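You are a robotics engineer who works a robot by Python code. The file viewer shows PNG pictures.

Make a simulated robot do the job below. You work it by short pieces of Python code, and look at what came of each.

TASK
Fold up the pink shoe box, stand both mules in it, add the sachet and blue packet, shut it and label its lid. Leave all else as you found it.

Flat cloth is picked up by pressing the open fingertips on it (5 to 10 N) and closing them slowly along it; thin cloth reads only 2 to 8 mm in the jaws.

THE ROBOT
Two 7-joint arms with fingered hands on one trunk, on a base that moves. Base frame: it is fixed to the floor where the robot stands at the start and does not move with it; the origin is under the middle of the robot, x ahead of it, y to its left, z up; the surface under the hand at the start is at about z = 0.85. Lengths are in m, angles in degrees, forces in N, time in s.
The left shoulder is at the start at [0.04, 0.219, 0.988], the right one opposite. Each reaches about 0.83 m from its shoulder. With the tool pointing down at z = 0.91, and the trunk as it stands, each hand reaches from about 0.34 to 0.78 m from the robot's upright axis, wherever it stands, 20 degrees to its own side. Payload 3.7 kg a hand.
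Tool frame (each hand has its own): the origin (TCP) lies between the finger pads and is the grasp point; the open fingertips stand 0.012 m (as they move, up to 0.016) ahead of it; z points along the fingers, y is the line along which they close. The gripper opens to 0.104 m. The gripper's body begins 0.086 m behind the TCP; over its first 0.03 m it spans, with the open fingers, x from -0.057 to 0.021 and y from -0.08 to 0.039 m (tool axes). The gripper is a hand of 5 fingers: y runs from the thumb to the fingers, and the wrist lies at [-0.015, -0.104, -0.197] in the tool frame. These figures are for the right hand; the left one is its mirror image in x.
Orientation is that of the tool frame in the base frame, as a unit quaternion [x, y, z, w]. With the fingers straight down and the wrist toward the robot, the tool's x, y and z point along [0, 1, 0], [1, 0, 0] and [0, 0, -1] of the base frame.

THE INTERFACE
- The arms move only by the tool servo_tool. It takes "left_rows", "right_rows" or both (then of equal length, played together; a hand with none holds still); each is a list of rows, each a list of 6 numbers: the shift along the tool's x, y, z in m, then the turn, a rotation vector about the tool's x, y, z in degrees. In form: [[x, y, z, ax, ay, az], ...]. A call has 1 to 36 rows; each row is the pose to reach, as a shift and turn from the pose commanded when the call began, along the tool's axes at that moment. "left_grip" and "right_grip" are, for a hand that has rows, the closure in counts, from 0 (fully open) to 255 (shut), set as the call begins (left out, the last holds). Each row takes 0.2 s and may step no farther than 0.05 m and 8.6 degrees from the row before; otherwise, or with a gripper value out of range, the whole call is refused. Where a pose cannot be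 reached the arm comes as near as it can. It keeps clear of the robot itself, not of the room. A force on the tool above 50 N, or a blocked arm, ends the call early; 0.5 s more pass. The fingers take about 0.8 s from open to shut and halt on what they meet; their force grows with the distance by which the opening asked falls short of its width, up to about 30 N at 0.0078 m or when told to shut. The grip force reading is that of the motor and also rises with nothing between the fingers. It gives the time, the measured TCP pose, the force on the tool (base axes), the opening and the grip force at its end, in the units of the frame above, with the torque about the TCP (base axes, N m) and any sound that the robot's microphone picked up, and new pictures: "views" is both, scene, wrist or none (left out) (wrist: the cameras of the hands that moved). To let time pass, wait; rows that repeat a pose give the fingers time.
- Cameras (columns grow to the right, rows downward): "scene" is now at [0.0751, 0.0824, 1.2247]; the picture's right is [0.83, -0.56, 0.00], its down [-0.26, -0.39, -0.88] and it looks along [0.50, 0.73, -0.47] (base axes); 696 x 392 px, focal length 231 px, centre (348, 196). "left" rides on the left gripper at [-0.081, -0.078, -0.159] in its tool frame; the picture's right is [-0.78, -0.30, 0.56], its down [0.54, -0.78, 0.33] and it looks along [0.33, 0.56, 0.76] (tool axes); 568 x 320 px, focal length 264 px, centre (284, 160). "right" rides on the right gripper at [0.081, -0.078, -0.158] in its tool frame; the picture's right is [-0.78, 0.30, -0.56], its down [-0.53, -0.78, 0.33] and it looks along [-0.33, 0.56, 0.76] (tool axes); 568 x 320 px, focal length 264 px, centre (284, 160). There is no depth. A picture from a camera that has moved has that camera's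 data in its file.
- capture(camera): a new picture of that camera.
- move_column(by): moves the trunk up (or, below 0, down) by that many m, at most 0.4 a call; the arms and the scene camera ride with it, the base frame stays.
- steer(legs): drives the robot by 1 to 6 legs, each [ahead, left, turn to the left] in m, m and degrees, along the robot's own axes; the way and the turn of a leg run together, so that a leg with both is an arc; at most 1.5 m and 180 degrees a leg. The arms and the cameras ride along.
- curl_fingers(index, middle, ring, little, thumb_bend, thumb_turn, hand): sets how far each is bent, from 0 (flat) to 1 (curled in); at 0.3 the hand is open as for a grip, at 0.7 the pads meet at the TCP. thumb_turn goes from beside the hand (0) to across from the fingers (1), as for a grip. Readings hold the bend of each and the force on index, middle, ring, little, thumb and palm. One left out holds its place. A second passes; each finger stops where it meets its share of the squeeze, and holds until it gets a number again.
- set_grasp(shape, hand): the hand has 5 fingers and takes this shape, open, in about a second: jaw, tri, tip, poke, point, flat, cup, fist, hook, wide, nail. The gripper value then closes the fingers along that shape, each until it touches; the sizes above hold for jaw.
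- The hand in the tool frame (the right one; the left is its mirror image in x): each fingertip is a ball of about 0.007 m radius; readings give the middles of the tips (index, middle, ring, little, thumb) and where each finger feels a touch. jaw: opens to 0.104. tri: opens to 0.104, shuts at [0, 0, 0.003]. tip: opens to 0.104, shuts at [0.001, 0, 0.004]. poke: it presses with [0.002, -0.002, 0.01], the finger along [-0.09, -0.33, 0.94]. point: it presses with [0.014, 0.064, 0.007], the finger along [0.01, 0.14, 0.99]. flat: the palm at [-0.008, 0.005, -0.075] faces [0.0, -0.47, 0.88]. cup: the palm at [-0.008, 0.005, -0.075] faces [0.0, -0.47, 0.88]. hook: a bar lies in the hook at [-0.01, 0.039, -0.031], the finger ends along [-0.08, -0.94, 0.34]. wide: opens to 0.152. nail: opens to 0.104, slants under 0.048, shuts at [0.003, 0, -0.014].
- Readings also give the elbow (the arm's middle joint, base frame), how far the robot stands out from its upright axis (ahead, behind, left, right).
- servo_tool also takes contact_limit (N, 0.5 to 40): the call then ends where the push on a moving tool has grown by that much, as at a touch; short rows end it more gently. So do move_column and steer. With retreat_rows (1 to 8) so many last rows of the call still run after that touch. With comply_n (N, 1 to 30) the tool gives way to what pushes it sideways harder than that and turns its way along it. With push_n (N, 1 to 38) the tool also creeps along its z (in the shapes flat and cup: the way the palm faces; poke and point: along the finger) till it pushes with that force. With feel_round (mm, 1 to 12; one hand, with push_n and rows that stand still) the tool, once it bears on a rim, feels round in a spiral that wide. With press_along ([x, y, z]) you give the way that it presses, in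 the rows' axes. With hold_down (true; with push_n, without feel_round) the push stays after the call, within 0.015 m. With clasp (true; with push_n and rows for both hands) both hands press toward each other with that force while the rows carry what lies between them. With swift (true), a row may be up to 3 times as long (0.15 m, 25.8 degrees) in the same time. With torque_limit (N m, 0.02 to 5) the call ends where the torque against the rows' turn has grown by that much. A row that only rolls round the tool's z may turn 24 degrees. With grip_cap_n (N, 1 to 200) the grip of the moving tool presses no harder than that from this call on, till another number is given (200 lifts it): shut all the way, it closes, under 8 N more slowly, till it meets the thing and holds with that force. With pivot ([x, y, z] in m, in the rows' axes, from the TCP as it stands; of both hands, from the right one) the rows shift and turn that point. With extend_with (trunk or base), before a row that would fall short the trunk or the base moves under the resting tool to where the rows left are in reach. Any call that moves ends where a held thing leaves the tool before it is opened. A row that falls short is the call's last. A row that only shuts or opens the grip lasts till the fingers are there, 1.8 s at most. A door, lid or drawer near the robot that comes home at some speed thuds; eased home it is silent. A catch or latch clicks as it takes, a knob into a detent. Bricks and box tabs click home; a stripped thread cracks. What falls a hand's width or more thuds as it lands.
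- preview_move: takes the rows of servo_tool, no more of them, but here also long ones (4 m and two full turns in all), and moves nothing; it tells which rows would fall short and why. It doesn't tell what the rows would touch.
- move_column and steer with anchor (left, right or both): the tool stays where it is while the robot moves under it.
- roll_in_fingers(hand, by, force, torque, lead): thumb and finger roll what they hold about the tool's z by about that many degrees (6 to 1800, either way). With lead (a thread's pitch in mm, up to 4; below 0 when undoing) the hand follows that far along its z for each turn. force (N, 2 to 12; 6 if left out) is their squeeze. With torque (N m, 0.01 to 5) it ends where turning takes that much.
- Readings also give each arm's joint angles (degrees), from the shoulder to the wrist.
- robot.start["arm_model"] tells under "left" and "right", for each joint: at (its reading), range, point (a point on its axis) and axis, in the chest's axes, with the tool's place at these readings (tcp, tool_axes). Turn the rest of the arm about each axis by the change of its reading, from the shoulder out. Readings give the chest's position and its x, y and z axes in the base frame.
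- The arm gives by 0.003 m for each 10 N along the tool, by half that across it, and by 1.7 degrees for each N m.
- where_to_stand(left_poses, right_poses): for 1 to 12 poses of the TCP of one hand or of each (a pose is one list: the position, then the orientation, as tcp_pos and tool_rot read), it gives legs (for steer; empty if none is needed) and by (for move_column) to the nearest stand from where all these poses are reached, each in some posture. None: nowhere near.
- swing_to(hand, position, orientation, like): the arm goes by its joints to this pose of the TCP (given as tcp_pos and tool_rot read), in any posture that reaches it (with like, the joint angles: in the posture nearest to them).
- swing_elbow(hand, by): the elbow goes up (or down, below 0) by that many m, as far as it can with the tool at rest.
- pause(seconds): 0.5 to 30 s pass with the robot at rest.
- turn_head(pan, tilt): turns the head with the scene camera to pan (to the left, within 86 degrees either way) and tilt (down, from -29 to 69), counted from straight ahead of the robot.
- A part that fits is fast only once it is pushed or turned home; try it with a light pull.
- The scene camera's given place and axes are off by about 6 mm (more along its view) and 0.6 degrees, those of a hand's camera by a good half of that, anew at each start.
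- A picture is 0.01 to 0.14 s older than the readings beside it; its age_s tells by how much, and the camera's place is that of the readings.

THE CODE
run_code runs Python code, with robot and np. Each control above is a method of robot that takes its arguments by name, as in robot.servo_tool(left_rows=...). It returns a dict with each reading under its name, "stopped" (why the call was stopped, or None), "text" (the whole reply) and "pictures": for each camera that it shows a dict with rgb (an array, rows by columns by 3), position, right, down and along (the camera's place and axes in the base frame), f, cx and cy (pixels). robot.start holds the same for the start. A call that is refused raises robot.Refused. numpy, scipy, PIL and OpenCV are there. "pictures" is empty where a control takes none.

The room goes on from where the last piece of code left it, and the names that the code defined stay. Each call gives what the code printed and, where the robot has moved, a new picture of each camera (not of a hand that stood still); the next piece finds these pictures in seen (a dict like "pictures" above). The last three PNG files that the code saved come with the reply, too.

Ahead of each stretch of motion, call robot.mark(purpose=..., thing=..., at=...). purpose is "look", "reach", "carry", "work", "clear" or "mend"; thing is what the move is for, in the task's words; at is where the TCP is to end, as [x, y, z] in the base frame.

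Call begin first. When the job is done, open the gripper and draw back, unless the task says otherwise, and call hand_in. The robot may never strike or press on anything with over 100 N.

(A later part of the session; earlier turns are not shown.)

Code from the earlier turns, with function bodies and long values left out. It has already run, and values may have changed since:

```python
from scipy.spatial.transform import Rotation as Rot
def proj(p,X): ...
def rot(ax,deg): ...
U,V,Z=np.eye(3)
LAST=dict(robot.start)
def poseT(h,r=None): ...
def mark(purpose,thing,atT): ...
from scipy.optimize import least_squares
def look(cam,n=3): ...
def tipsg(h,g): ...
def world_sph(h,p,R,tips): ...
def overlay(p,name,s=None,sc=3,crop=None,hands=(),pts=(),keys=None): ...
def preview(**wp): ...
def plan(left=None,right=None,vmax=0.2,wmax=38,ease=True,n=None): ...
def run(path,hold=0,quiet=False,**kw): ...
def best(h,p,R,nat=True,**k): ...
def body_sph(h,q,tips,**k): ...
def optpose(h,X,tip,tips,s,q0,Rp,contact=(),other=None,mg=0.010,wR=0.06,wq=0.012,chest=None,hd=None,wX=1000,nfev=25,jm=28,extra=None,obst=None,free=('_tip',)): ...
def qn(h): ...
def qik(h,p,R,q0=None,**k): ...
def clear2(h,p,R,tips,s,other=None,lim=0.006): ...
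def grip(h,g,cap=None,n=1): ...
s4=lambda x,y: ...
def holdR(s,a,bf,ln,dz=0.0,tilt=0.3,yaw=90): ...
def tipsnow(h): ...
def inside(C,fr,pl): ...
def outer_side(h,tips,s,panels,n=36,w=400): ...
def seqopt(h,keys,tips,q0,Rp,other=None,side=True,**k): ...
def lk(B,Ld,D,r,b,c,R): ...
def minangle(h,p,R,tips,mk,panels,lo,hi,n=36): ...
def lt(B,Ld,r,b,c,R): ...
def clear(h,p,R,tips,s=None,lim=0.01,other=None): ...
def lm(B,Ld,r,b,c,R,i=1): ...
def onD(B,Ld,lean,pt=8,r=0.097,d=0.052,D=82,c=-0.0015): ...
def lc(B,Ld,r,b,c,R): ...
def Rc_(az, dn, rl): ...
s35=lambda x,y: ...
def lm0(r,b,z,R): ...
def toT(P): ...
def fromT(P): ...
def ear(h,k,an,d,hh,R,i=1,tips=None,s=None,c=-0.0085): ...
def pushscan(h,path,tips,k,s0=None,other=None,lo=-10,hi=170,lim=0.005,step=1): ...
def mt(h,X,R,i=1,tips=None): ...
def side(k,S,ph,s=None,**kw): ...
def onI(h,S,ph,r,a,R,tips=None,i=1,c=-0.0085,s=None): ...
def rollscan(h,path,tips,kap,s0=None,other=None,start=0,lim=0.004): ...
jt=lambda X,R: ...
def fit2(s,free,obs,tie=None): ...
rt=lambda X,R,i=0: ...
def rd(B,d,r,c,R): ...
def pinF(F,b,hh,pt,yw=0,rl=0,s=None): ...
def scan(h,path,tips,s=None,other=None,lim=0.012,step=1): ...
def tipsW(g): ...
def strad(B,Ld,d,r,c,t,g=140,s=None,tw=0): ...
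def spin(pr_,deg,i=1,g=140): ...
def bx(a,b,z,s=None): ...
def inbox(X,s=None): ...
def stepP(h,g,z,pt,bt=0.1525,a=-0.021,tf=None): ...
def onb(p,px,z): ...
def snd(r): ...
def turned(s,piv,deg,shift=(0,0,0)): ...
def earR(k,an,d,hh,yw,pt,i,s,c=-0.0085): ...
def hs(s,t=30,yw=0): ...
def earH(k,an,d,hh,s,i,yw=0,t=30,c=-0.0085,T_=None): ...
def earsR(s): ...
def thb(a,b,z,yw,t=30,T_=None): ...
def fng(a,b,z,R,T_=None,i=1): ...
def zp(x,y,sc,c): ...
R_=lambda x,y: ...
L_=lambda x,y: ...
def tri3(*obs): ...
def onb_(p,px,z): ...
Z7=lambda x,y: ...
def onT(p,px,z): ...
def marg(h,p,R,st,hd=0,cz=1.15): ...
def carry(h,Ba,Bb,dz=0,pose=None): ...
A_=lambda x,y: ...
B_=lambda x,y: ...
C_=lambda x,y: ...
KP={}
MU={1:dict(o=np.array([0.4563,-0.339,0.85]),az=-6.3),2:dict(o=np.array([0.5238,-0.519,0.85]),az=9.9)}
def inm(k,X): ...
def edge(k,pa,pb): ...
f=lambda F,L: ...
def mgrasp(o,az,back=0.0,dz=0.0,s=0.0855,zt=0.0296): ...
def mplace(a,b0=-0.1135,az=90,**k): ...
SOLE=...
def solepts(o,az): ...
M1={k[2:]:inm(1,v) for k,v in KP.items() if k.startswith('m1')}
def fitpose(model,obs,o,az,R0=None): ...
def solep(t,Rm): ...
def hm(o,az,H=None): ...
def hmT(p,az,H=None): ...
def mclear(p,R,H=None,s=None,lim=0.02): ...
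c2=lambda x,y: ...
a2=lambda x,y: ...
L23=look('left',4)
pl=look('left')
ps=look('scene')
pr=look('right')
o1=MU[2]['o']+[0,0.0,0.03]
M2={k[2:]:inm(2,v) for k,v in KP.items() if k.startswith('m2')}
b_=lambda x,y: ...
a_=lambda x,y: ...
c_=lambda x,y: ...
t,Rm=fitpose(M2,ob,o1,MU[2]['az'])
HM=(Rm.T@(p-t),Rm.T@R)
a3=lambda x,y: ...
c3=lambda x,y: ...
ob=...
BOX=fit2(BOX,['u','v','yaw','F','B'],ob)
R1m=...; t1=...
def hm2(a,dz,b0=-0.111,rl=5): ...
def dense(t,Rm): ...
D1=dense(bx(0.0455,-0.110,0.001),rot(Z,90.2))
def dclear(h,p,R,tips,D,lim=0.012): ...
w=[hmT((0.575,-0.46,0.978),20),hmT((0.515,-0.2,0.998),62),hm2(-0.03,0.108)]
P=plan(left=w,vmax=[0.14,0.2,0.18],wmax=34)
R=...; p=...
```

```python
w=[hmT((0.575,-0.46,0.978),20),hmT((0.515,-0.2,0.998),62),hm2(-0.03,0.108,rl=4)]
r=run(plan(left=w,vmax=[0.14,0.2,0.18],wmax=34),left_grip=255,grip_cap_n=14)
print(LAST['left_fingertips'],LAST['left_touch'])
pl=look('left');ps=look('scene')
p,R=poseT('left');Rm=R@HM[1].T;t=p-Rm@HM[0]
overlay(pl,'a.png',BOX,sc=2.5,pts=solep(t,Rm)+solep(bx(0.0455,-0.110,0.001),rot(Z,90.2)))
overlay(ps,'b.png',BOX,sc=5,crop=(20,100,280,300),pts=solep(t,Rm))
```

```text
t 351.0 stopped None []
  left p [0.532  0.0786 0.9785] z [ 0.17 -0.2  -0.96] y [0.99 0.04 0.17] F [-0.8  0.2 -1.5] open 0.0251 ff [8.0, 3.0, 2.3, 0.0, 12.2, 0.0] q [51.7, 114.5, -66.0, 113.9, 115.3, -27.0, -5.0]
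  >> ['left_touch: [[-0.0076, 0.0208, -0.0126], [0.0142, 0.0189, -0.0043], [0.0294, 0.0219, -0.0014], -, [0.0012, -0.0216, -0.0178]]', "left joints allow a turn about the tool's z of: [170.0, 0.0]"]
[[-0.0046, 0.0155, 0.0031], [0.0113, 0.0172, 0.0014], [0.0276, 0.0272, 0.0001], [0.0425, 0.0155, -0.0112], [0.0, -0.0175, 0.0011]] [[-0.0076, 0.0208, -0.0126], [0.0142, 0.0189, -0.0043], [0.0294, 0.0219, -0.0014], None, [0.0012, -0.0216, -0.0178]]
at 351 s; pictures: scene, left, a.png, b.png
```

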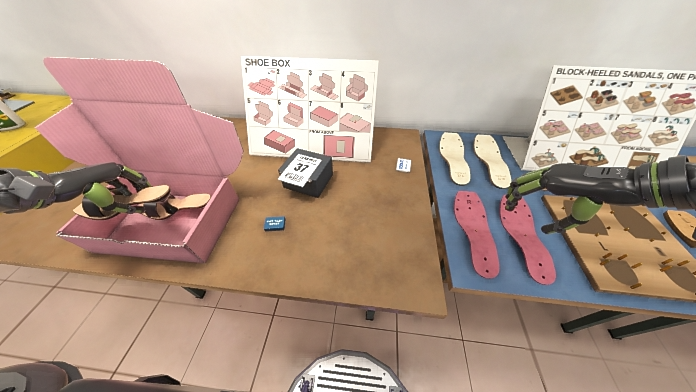

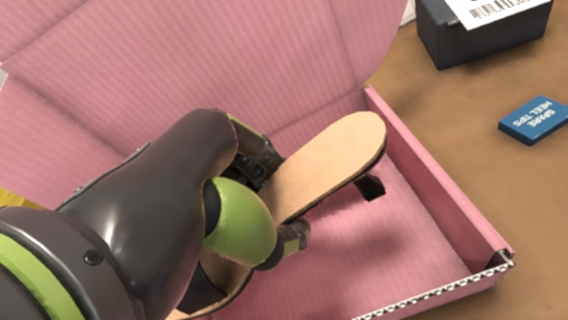

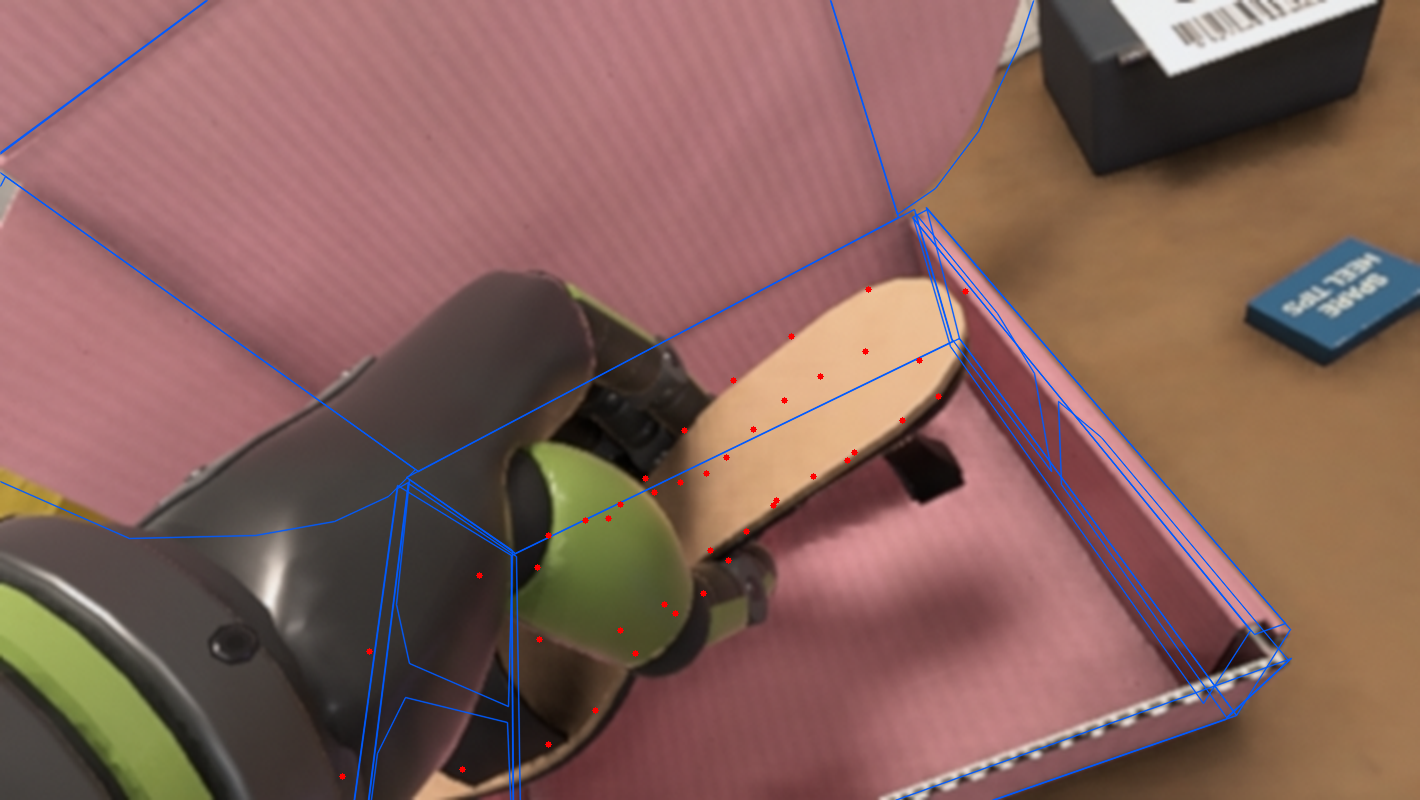

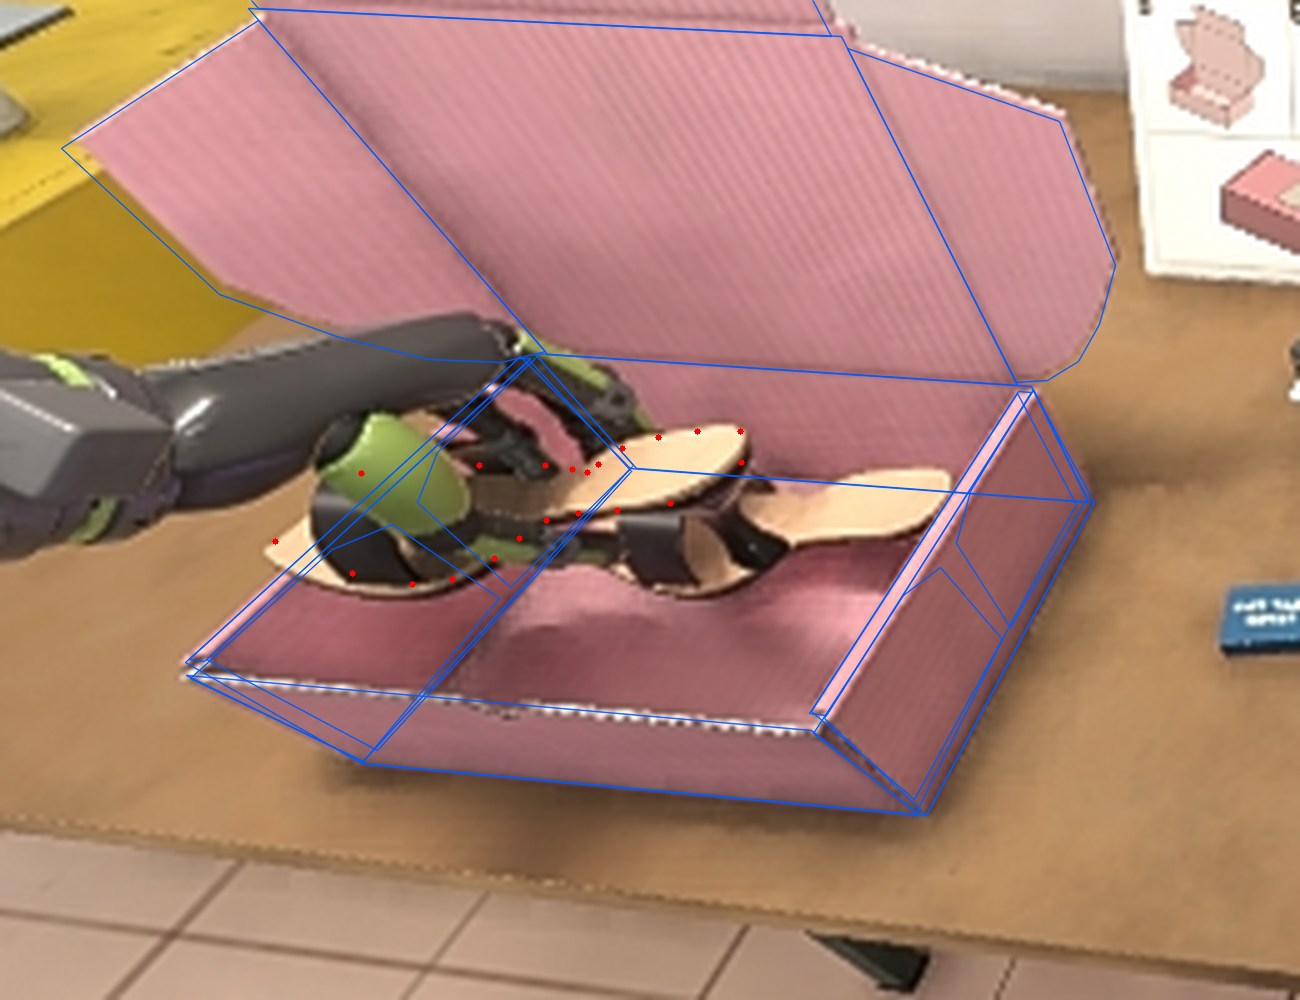

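```python
w=[hm2(-0.032,0.065,-0.1125,4),hm2(-0.0335,0.03,-0.1125,4),hm2(-0.0335,0.009,-0.1125,4)]
pv=preview(left=w+[hm2(-0.0335,-0.003,-0.1125,4)])
if 'every row is in reach' in pv['text']:
    r=run(plan(left=w,vmax=[0.11,0.1,0.07]),left_grip=255,grip_cap_n=14)
    if toT(LAST['left_contact_force'])[2]<0:
        r=run(plan(left=[hm2(-0.0335,-0.003,-0.1125,4)],n=3),contact_limit=3);print(r['stopped'])
    print(LAST['left_fingertips'],LAST['left_touch'])
    pl=look('left');ps=look('scene')
    p,R=poseT('left');Rm=R@HM[1].T;t=p-Rm@HM[0];print(inbox(t))
    overlay(pl,'a.png',None,sc=2.5,pts=solep(t,Rm))
    overlay(ps,'b.png',BOX,sc=5,crop=(20,100,280,300),pts=solep(t,Rm))
```

```text
every row is in reach
left fingertips at the last pose, as now bent (base frame): [[0.464, 0.295, 0.87], [0.458, 0.31, 0.868], [0.459, 0.33, 0.868], [0.44, 0.338, 0.874], [0.432, 0.285, 0.864]]
t 352.9 stopped None []
  left p [0.5285 0.0752 0.8802] z [ 0.17 -0.2  -0.96] y [0.99 0.04 0.16] F [ 0.1 -0.3 -1.7] open 0.0253 ff [7.8, 3.0, 2.3, 0.0, 12.0, 0.0] q [50.0, 107.4, -80.6, 111.3, 113.6, -12.4, -11.1]
  >> ['left_touch: [[-0.007, 0.0209, -0.0132], [0.0143, 0.0192, -0.0043], [0.0284, 0.0221, -0.001], -, [0.001, -0.0222, -0.0178]]', "left joints allow a turn about the tool's z of: [0.0, 0.0]"]
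  [left off target by 0.0051 m, 0.2 deg]
t 354.1 stopped stopped in row 3 (left hand): the force on the tool changed by as much as was asked; the commanded pose now lies on the row's line, as far along as the tool got []
  left p [0.5294 0.0761 0.8751] z [ 0.17 -0.2  -0.97] y [0.99 0.04 0.16] F [1.  0.5 0.9] open 0.0187 ff [2.2, 0.1, 0.0, 3.9, 2.5, 0.0] q [49.8, 106.9, -81.4, 110.9, 113.3, -11.4, -11.5]
  >> ['left_touch: [[-0.0072, 0.0139, -0.0163], -, -, [0.0446, 0.0131, -0.0068], [-0.0013, -0.0211, -0.0388]]', "left joints allow a turn about the tool's z of: [0.0, 0.0]", "stopped in row 3 (left hand): the force on the tool changed by as much as was asked; the commanded pose now lies on the row's line, as far along as the tool got"]
stopped in row 3 (left hand): the force on the tool changed by as much as was asked; the commanded pose now lies on the row's line, as far along as the tool got
[[-0.007, 0.0082, 0.0017], [0.0104, 0.011, 0.001], [0.0263, 0.0227, -0.0018], [0.0436, 0.0144, -0.0121], [-0.0011, -0.008, -0.0002]] [[-0.0072, 0.0139, -0.0163], None, None, [0.0446, 0.0131, -0.0068], [-0.0013, -0.0211, -0.0388]]
[-0.0345 -0.1128  0.0031]
at 354 s; pictures: scene, left, a.png, b.png
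```

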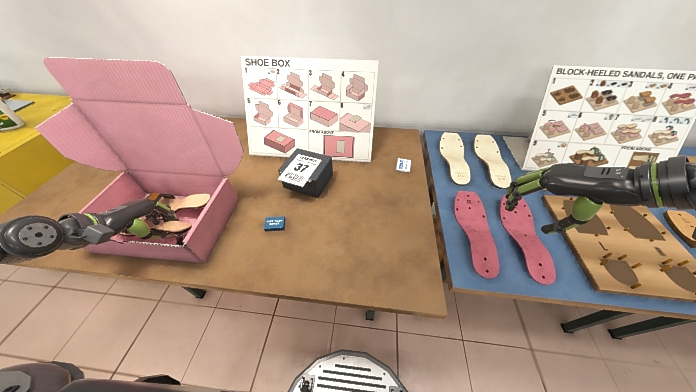

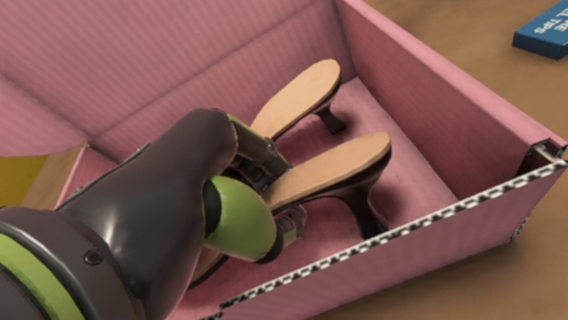

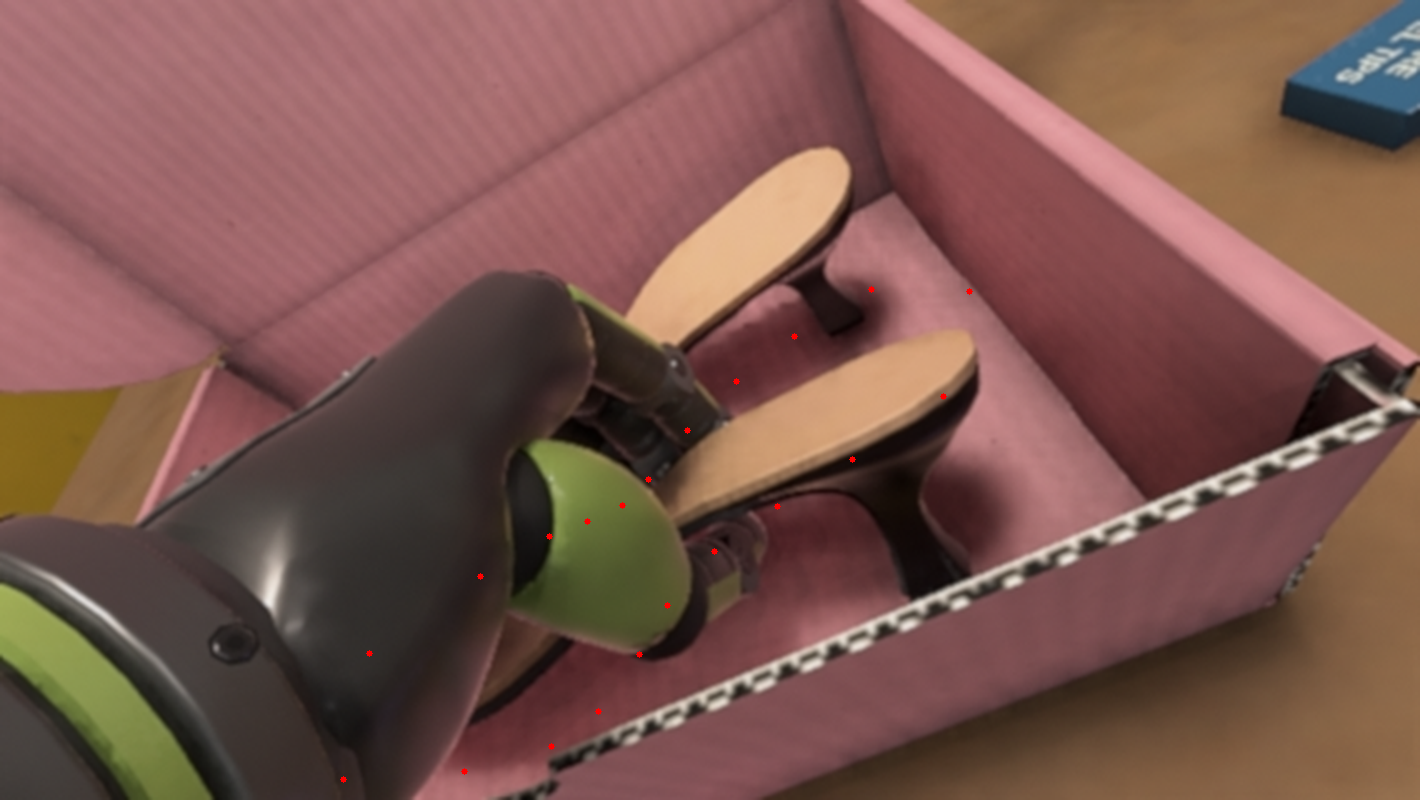

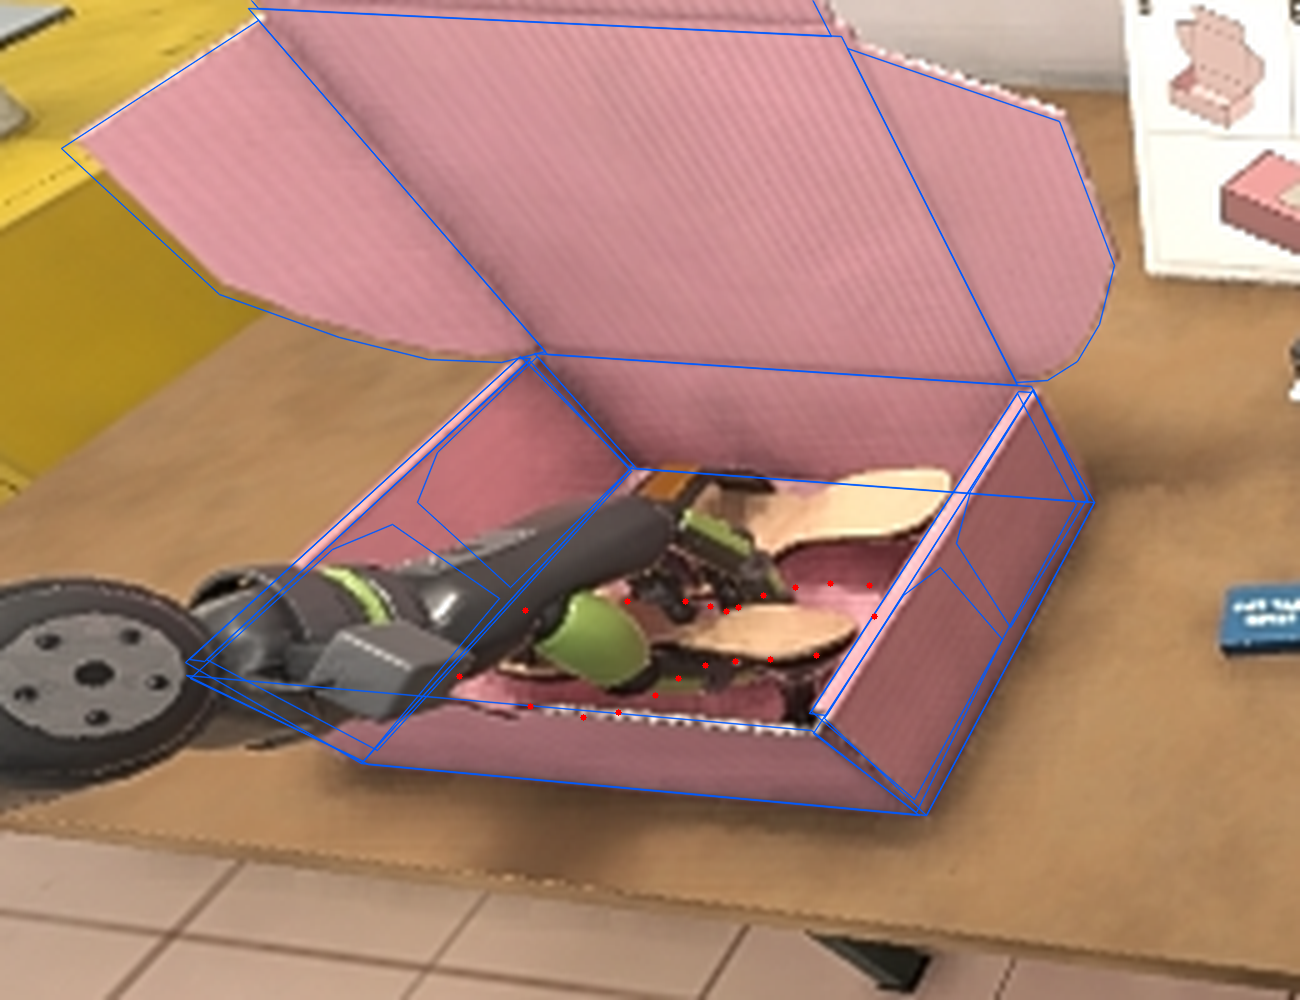

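```python
pl=look('left',8);ps=look('scene',8)
q=dict(pl);q['rgb']=np.clip((np.asarray(pl['rgb'],float)/255)**0.65*255*1.1,0,255)
overlay(q,'a.png',None,sc=6,crop=(170,110,420,320))
q2=dict(ps);q2['rgb']=np.clip((np.asarray(ps['rgb'],float)/255)**0.7*255,0,255)
overlay(q2,'b.png',None,sc=12,crop=(105,185,215,260))
print(LAST['left_finger_force'],LAST['left_finger forces'])
```

```text
14.2 [2.2, 0.1, 0.0, 3.9, 2.5, 0.0]
at 354 s; pictures: a.png, b.png
```

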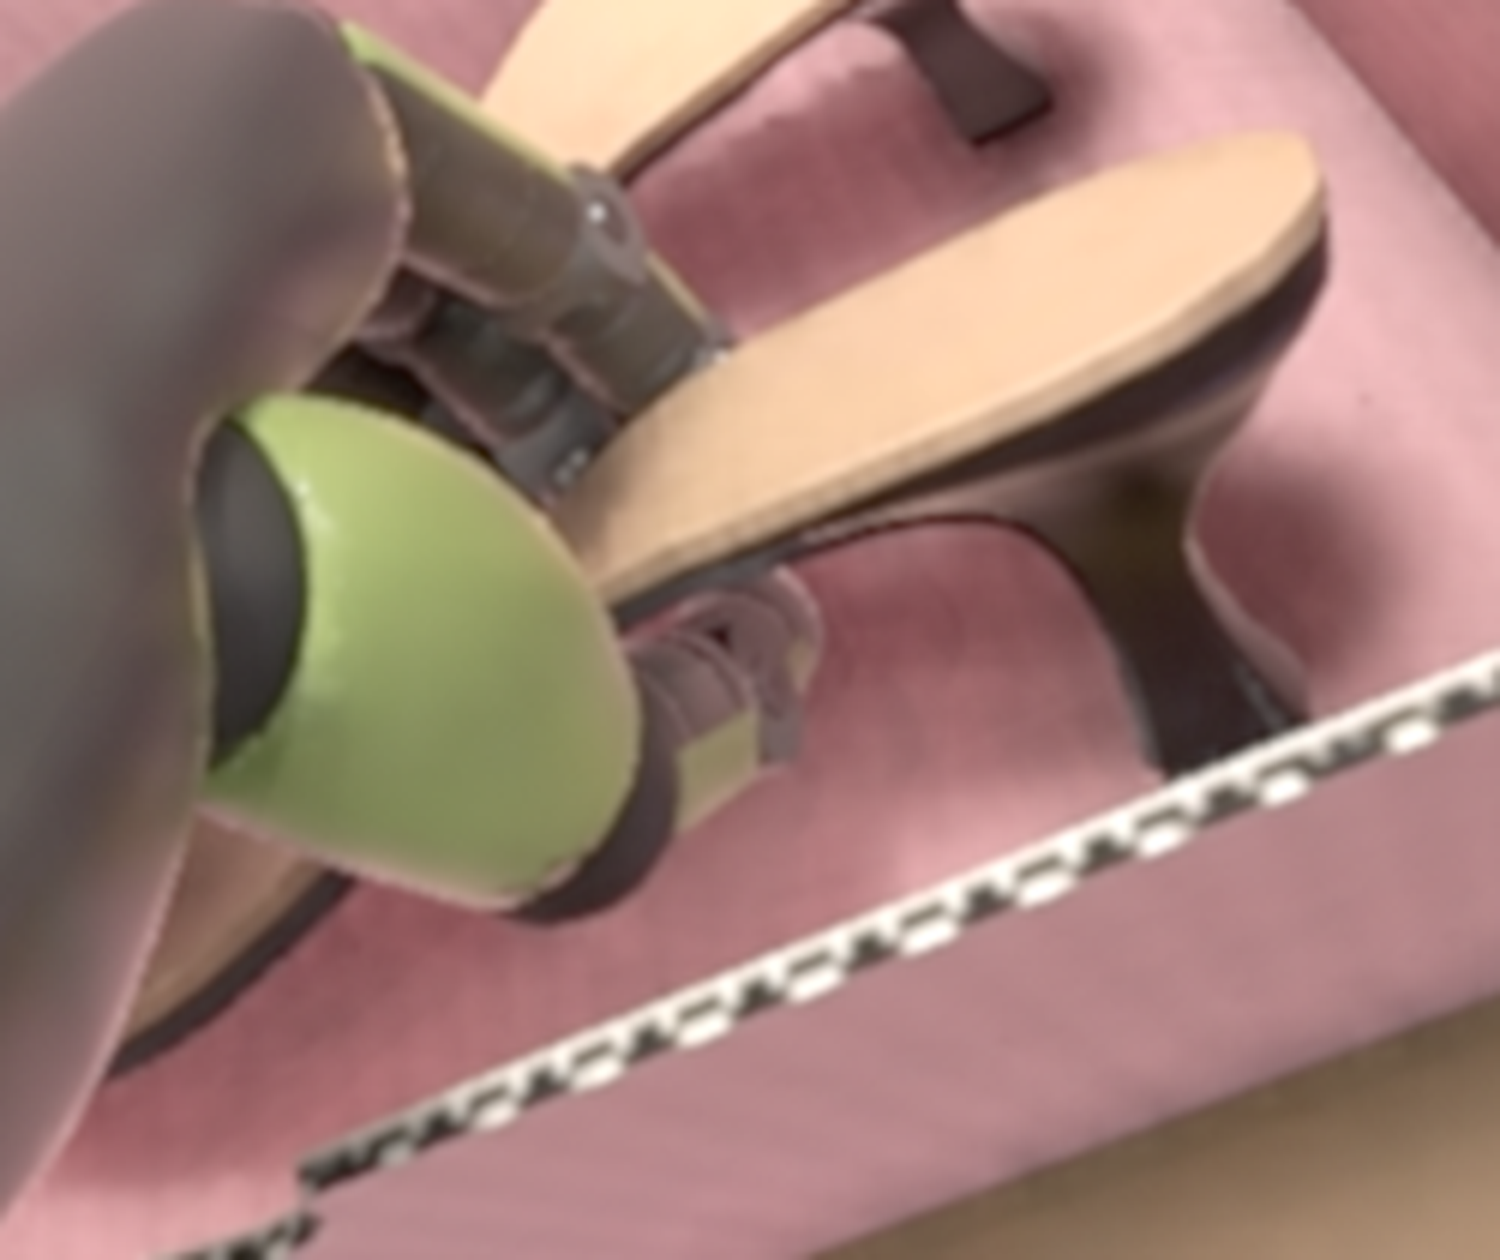

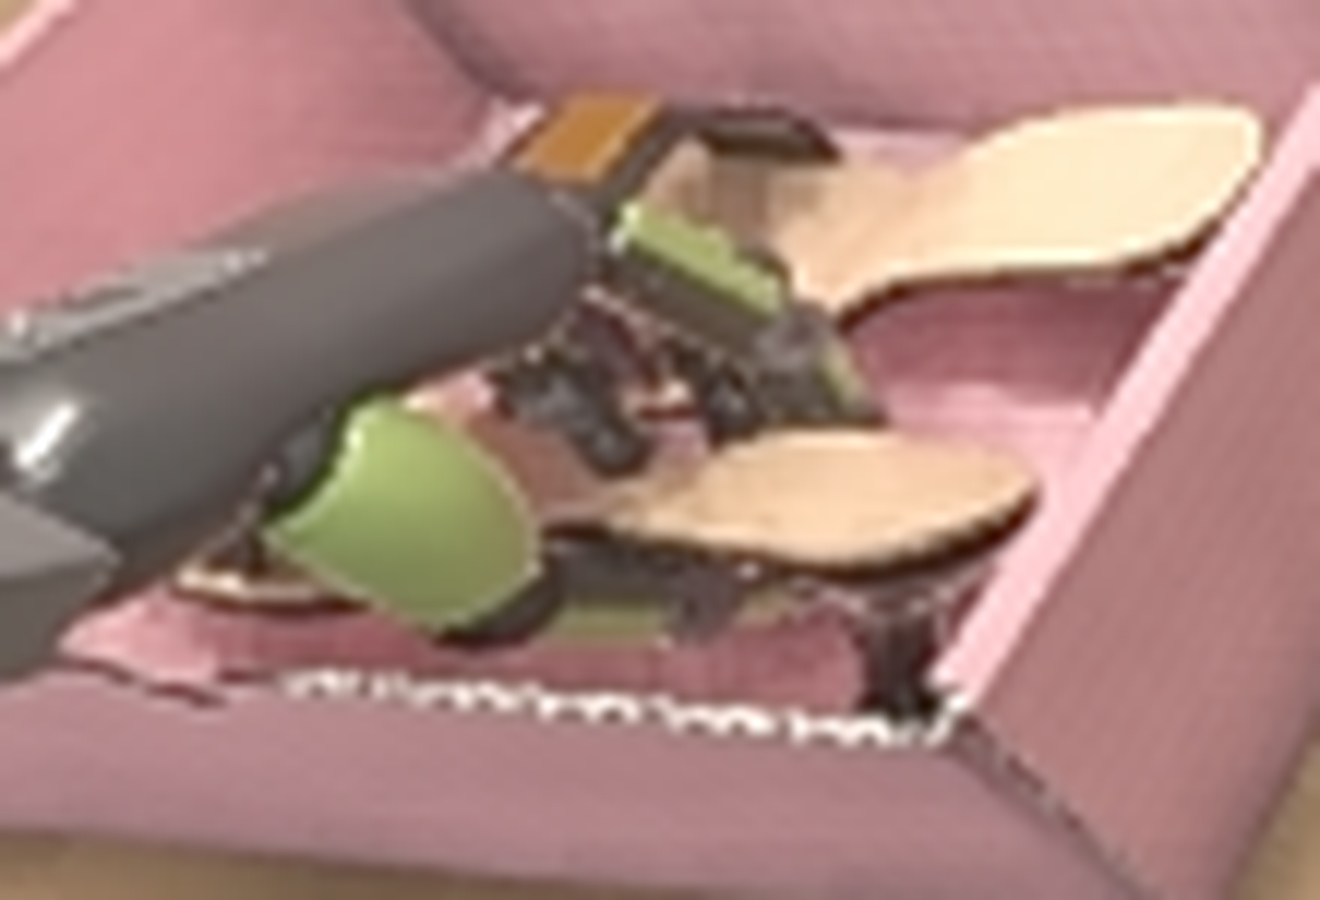

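```python
EL2=np.array([(0,0.002,0.0605),(0.005,0.014,0.059),(0.0176,0.0219,0.0558),(0.035,0.0229,0.0535),(0.055,0.0222,0.0495),(0.077,0.0211,0.0425),(0.1018,0.020,0.028),(0.1204,0.0245,0.016),(0.136,0.0315,0.0112),(0.15,0.0355,0.009),(0.18,0.036,0.009),(0.226,0.024,0.011)])
ER2=np.array([(0,0.002,0.0605),(0.005,-0.012,0.059),(0.0205,-0.0217,0.0553),(0.0377,-0.0229,0.0527),(0.0588,-0.022,0.0479),(0.08,-0.0211,0.040),(0.1,-0.0232,0.028),(0.1212,-0.03,0.0155),(0.141,-0.0357,0.0095),(0.18,-0.034,0.009),(0.226,-0.018,0.012)])
def segd(P,x):
    a,b=P[:-1],P[1:];d=b-a;t_=np.clip(((x-a)*d).sum(1)/(d*d).sum(1),0,1);return np.linalg.norm(a+d*t_[:,None]-x,axis=1).min()
def fitout(edges,pts,t0,R0):
    def un(x): return t0+x[:3],Rot.from_rotvec(x[3:]).as_matrix()@R0
    def rs(x):
        t,R=un(x);o=[segd(proj(p,fromT(t+E@R.T)),px) for E,(p,px) in edges]
        for X,(p,px) in pts:o+=list(0.5*(proj(p,fromT(t+R@np.array(X)))-px))
        return np.array(o)
    so=least_squares(rs,np.zeros(6),x_scale=[.001]*3+[.01]*3,loss='soft_l1');t,R=un(so.x)
    print('res',so.fun.round(1));print('o',inbox(t).round(4),'ypr',Rot.from_matrix(R).as_euler('ZYX',degrees=True).round(1));return t,R
c4=lambda x,y:(pl,zp(x,y,6,(170,110)));a4=lambda x,y:(ps,zp(x,y,12,(105,185)))
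ed=[(EL2,c4(*x)) for x in [(1300,200),(1240,262),(1100,345),(900,440),(700,535),(610,585),(290,865),(200,950),(135,1020)]]+[(ER2,c4(*x)) for x in [(1290,135),(1200,140),(1100,175),(900,270),(740,350),(640,415),(560,500)]]
ed+=[(EL2,a4(*x)) for x in [(1000,510),(930,548),(850,560),(750,548),(650,528),(350,595),(250,592),(180,578)]]+[(ER2,a4(*x)) for x in [(1030,480),(970,450),(880,430),(780,432),(720,455)]]
t3,R3m=fitout(ed,[((0.0205,0,0.025),c4(1135,545)),((0.0205,0,0.022),a4(897,640))],t,Rm@rot(U,25))
overlay(q,'a.png',None,sc=6,crop=(170,110,420,320),pts=list(t3+EL2@R3m.T)+list(t3+ER2@R3m.T)+[t3+R3m@M2[k] for k in('heelBL','heelBR','heelFL','heelFR')])
for n,X in dict(heelR=(0.02,-0.0075,0),heelL=(0.02,0.0075,0),ballR=(0.155,-0.035,0.001),ballL=(0.155,0.035,0.001),toeR=(0.226,-0.018,0.004),com=(0.11,0,0.024)).items(): print(n,inbox(t3+R3m@np.array(X)).round(4))
p,R=poseT('left');HM3=(R3m.T@(p-t3),R3m.T@R);print(HM3[0].round(4),HM3[1].round(2))
print([(R3m.T@(p+R@np.array(x)-t3)).round(3) for x in LAST['left_touch'] if x])
```

```text
res [ 0.   0.3  1.8  0.5  1.3  1.3  1.   1.8  0.7  0.8  0.8  0.1  1.6  0.3  0.6  0.8  0.7  1.2  1.1  0.6  0.3  0.7  0.4  1.   0.2  0.2  0.6  0.7  0.1
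  3.5 -1.1  0.9  0.4]
o [-0.0738 -0.098   0.0144] ypr [79.  -3.3 30.7]
heelR [-0.0632 -0.0796  0.0117]
heelL [-0.0759 -0.0773  0.0193]
ballR [-0.0108  0.0477  0.0063]
ballL [-0.0701  0.0585  0.0419]
toeR [-0.0087  0.1191  0.0216]
com [-0.0387  0.0056  0.0413]
[ 0.0729 -0.0232  0.0185] [[ 0.95  0.23 -0.22]
 [ 0.03 -0.75 -0.66]
 [-0.32  0.62 -0.72]]
[array([ 0.073, -0.023,  0.041]), array([ 0.12 , -0.027,  0.017]), array([0.075, 0.018, 0.034])]
at 354 s; pictures: a.png
```

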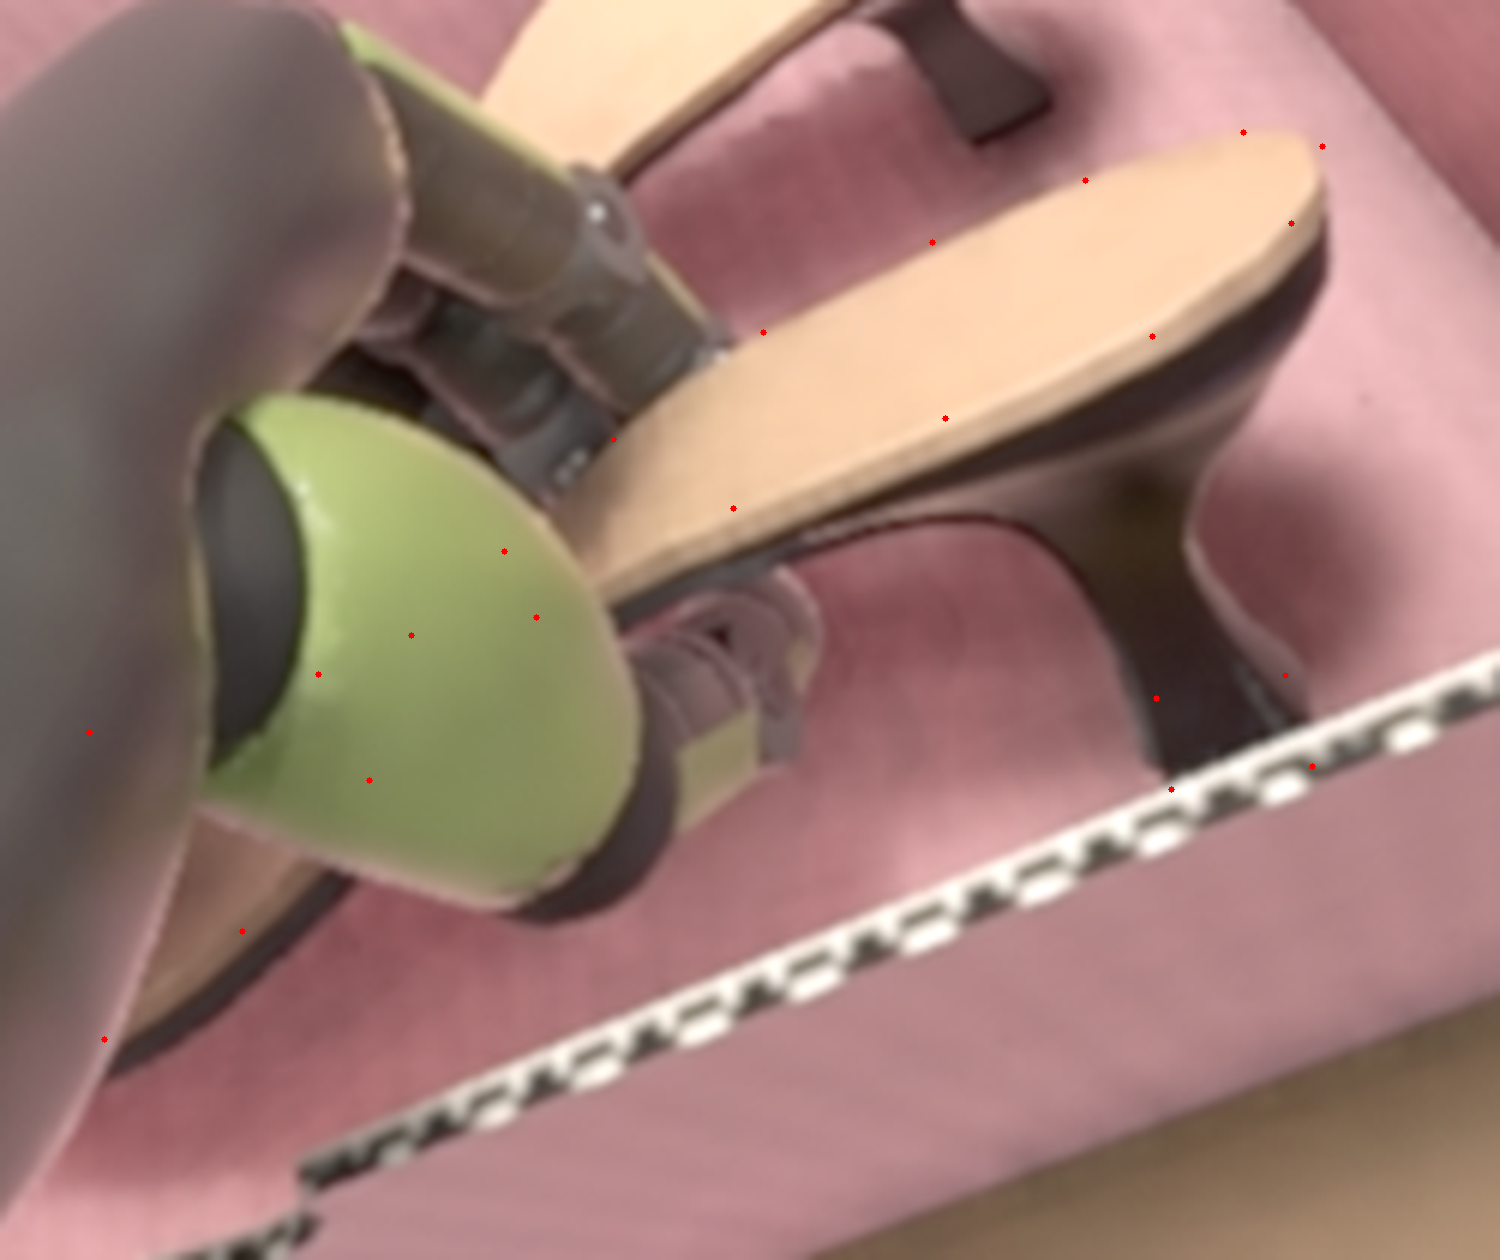

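```python
def mtarget(yaw,roll,a,b,z,pit=0):
    Rm=rot(Z,yaw+BOX['yaw'])@rot(V,pit)@rot(U,roll);o=bx(a,b,z)-Rm@np.array([0.155,-0.035,0.001]);return o,Rm
for yaw,roll,a,pit in((87,22,-0.007,0),(88,18,-0.006,0),(88,15,-0.006,0)):
    o,Rm=mtarget(yaw,roll,a,0.044,0.004,pit)
    p,R=o+Rm@HM3[0],Rm@HM3[1]
    print(yaw,roll,'TCP',inbox(p).round(3),'z',R[:,2].round(2),'heelR',inbox(o+Rm@[0.02,-0.0075,0]).round(3),best('left',p,R)[0])
    print('    ',clear('left',p,R,LAST['left_fingertips'],BOX,0.014),dclear('left',p,R,LAST['left_fingertips'],D1,0.02))
    print('    open',clear('left',p,R,tipsg('left',124),BOX,0.014),dclear('left',p,R,tipsg('left',124),D1,0.02))
p,R=poseT('left');print('now',inbox(p),clear('left',p,R,LAST['left_fingertips'],BOX,0.02),dclear('left',p,R,LAST['left_fingertips'],D1,0.03))
```

```text
87 22 TCP [-0.016 -0.038  0.025] z [ 0.34 -0.23 -0.91] heelR [-0.04  -0.089  0.013] 30
     {'palm>F': 2, 'wrist>F': 4} {'idx': 14, 'idx_tip': 18, 'mid': 16, 'mid_tip': 17, 'ring': 20, 'ring_tip': 14}
    open {'thumb_tip>base': 4, 'thumb>F': 14, 'palm>F': 2, 'wrist>F': 4, 'thumb_tip>table': 8} {'idx': 8, 'idx_tip': -1, 'mid': 11, 'mid_tip': 2, 'ring': 19, 'ring_tip': 4, 'lit_tip': 18}
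88 18 TCP [-0.015 -0.038  0.024] z [ 0.4  -0.22 -0.89] heelR [-0.037 -0.09   0.012] 30
     {'thumb_tip>base': 14, 'thumb>F': 14, 'palm>F': -5, 'wrist>F': -1} {'idx': 15, 'idx_tip': 17, 'mid': 17, 'mid_tip': 17, 'ring_tip': 15}
    open {'thumb_tip>base': 2, 'thumb>F': 11, 'palm>F': -5, 'wrist>F': -1, 'thumb_tip>table': 5} {'idx': 11, 'idx_tip': 1, 'mid': 13, 'mid_tip': 3, 'ring_tip': 4, 'lit_tip': 19}
88 15 TCP [-0.016 -0.038  0.024] z [ 0.45 -0.22 -0.87] heelR [-0.038 -0.09   0.01 ] 30
     {'thumb_tip>base': 13, 'thumb>F': 9, 'palm>F': -11, 'wrist>F': -2} {'idx': 17, 'idx_tip': 19, 'mid': 19, 'mid_tip': 19, 'ring_tip': 16}
    open {'thumb_tip>base': 0, 'thumb>F': 7, 'palm>F': -11, 'wrist>F': -2, 'thumb_tip>table': 3} {'idx': 13, 'idx_tip': 3, 'mid': 15, 'mid_tip': 4, 'ring_tip': 6}
now [-0.0297 -0.0333  0.0226] {'idx_tip>base': 16, 'mid_tip>base': 13, 'ring_tip>base': 15, 'lit_tip>base': 20, 'thumb_tip>base': 14, 'thumb>F': 14, 'palm>F': 15, 'wrist>F': 15, 'idx_tip>table': 19, 'mid_tip>table': 17, 'ring_tip>table': 18, 'thumb_tip>table': 17} {'idx': 22, 'mid': 22, 'mid_tip': 28, 'ring': 20, 'ring_tip': 19, 'lit': 28, 'lit_tip': 29}
at 354 s; pictures: none, as the robot has not moved
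```

```python
o,Rm=mtarget(87,26.5,-0.008,0.044,0.005,0);pa,Ra=o+Rm@HM3[0],Rm@HM3[1]
print(inbox(pa),clear('left',pa,Ra,LAST['left_fingertips'],BOX,0.014))
pb=pa+rot(Z,BOX['yaw'])@np.array([-0.012,0,-0.001]);Rb=rot(V,4)@Ra
print(inbox(pb),Rb[:,2],clear('left',pb,Rb,tipsg('left',124),BOX,0.014),dclear('left',pb,Rb,tipsg('left',124),D1,0.02))
pv=preview(left=[(pa,Ra),(pb,Rb)])
if 'every row is in reach' in pv['text']:
    mark('mend','second mule',pa)
    r=run(plan(left=[(pa,Ra)],n=5),left_grip=255,grip_cap_n=10)
    print(LAST['left_fingertips'],LAST['left_touch'])
    pl=look('left');ps=look('scene')
    overlay(pl,'a.png',None,sc=2.5,pts=list(o+EL2@Rm.T)+list(o+ER2@Rm.T))
    overlay(ps,'b.png',None,sc=8,crop=(85,170,235,270),pts=list(o+EL2@Rm.T)+list(o+ER2@Rm.T))
```

```text
[-0.0151 -0.0379  0.0259] {'palm>F': 12, 'wrist>F': 11}
[-0.0271 -0.0379  0.0249] [ 0.1987 -0.2235 -0.9542] {'thumb_tip>base': 9, 'thumb>F': 10, 'palm>F': 13, 'thumb_tip>table': 13} {'idx': 8, 'idx_tip': 6, 'mid': 12, 'mid_tip': 9, 'ring': 20, 'ring_tip': 13}
every row is in reach
left fingertips at the last pose, as now bent (base frame): [[0.462, 0.289, 0.877], [0.454, 0.305, 0.874], [0.454, 0.325, 0.874], [0.436, 0.334, 0.878], [0.446, 0.284, 0.875]]
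t 355.5 stopped None []
  left p [0.5457 0.0729 0.879 ] z [ 0.27 -0.22 -0.94] y [0.95 0.21 0.23] F [ 1.1 -0.5  0.9] open 0.011 ff [1.4, 0.0, 0.2, 5.1, 2.2, 0.0] q [11.7, 110.9, -56.6, 113.9, 115.4, 10.3, 2.1]
  >> ['left_touch: [[-0.0078, 0.0112, -0.0155], -, -, [0.045, 0.0106, -0.0072], [-0.001, -0.0211, -0.0431]]', "left joints allow a turn about the tool's z of: [0.0, 0.0]"]
[[-0.0063, 0.0058, 0.0031], [0.0113, 0.0097, 0.002], [0.0267, 0.0226, -0.0006], [0.0429, 0.0126, -0.0134], [0.0015, -0.0056, 0.0]] [[-0.0078, 0.0112, -0.0155], None, None, [0.045, 0.0106, -0.0072], [-0.001, -0.0211, -0.0431]]
at 356 s; pictures: scene, left, a.png, b.png
```

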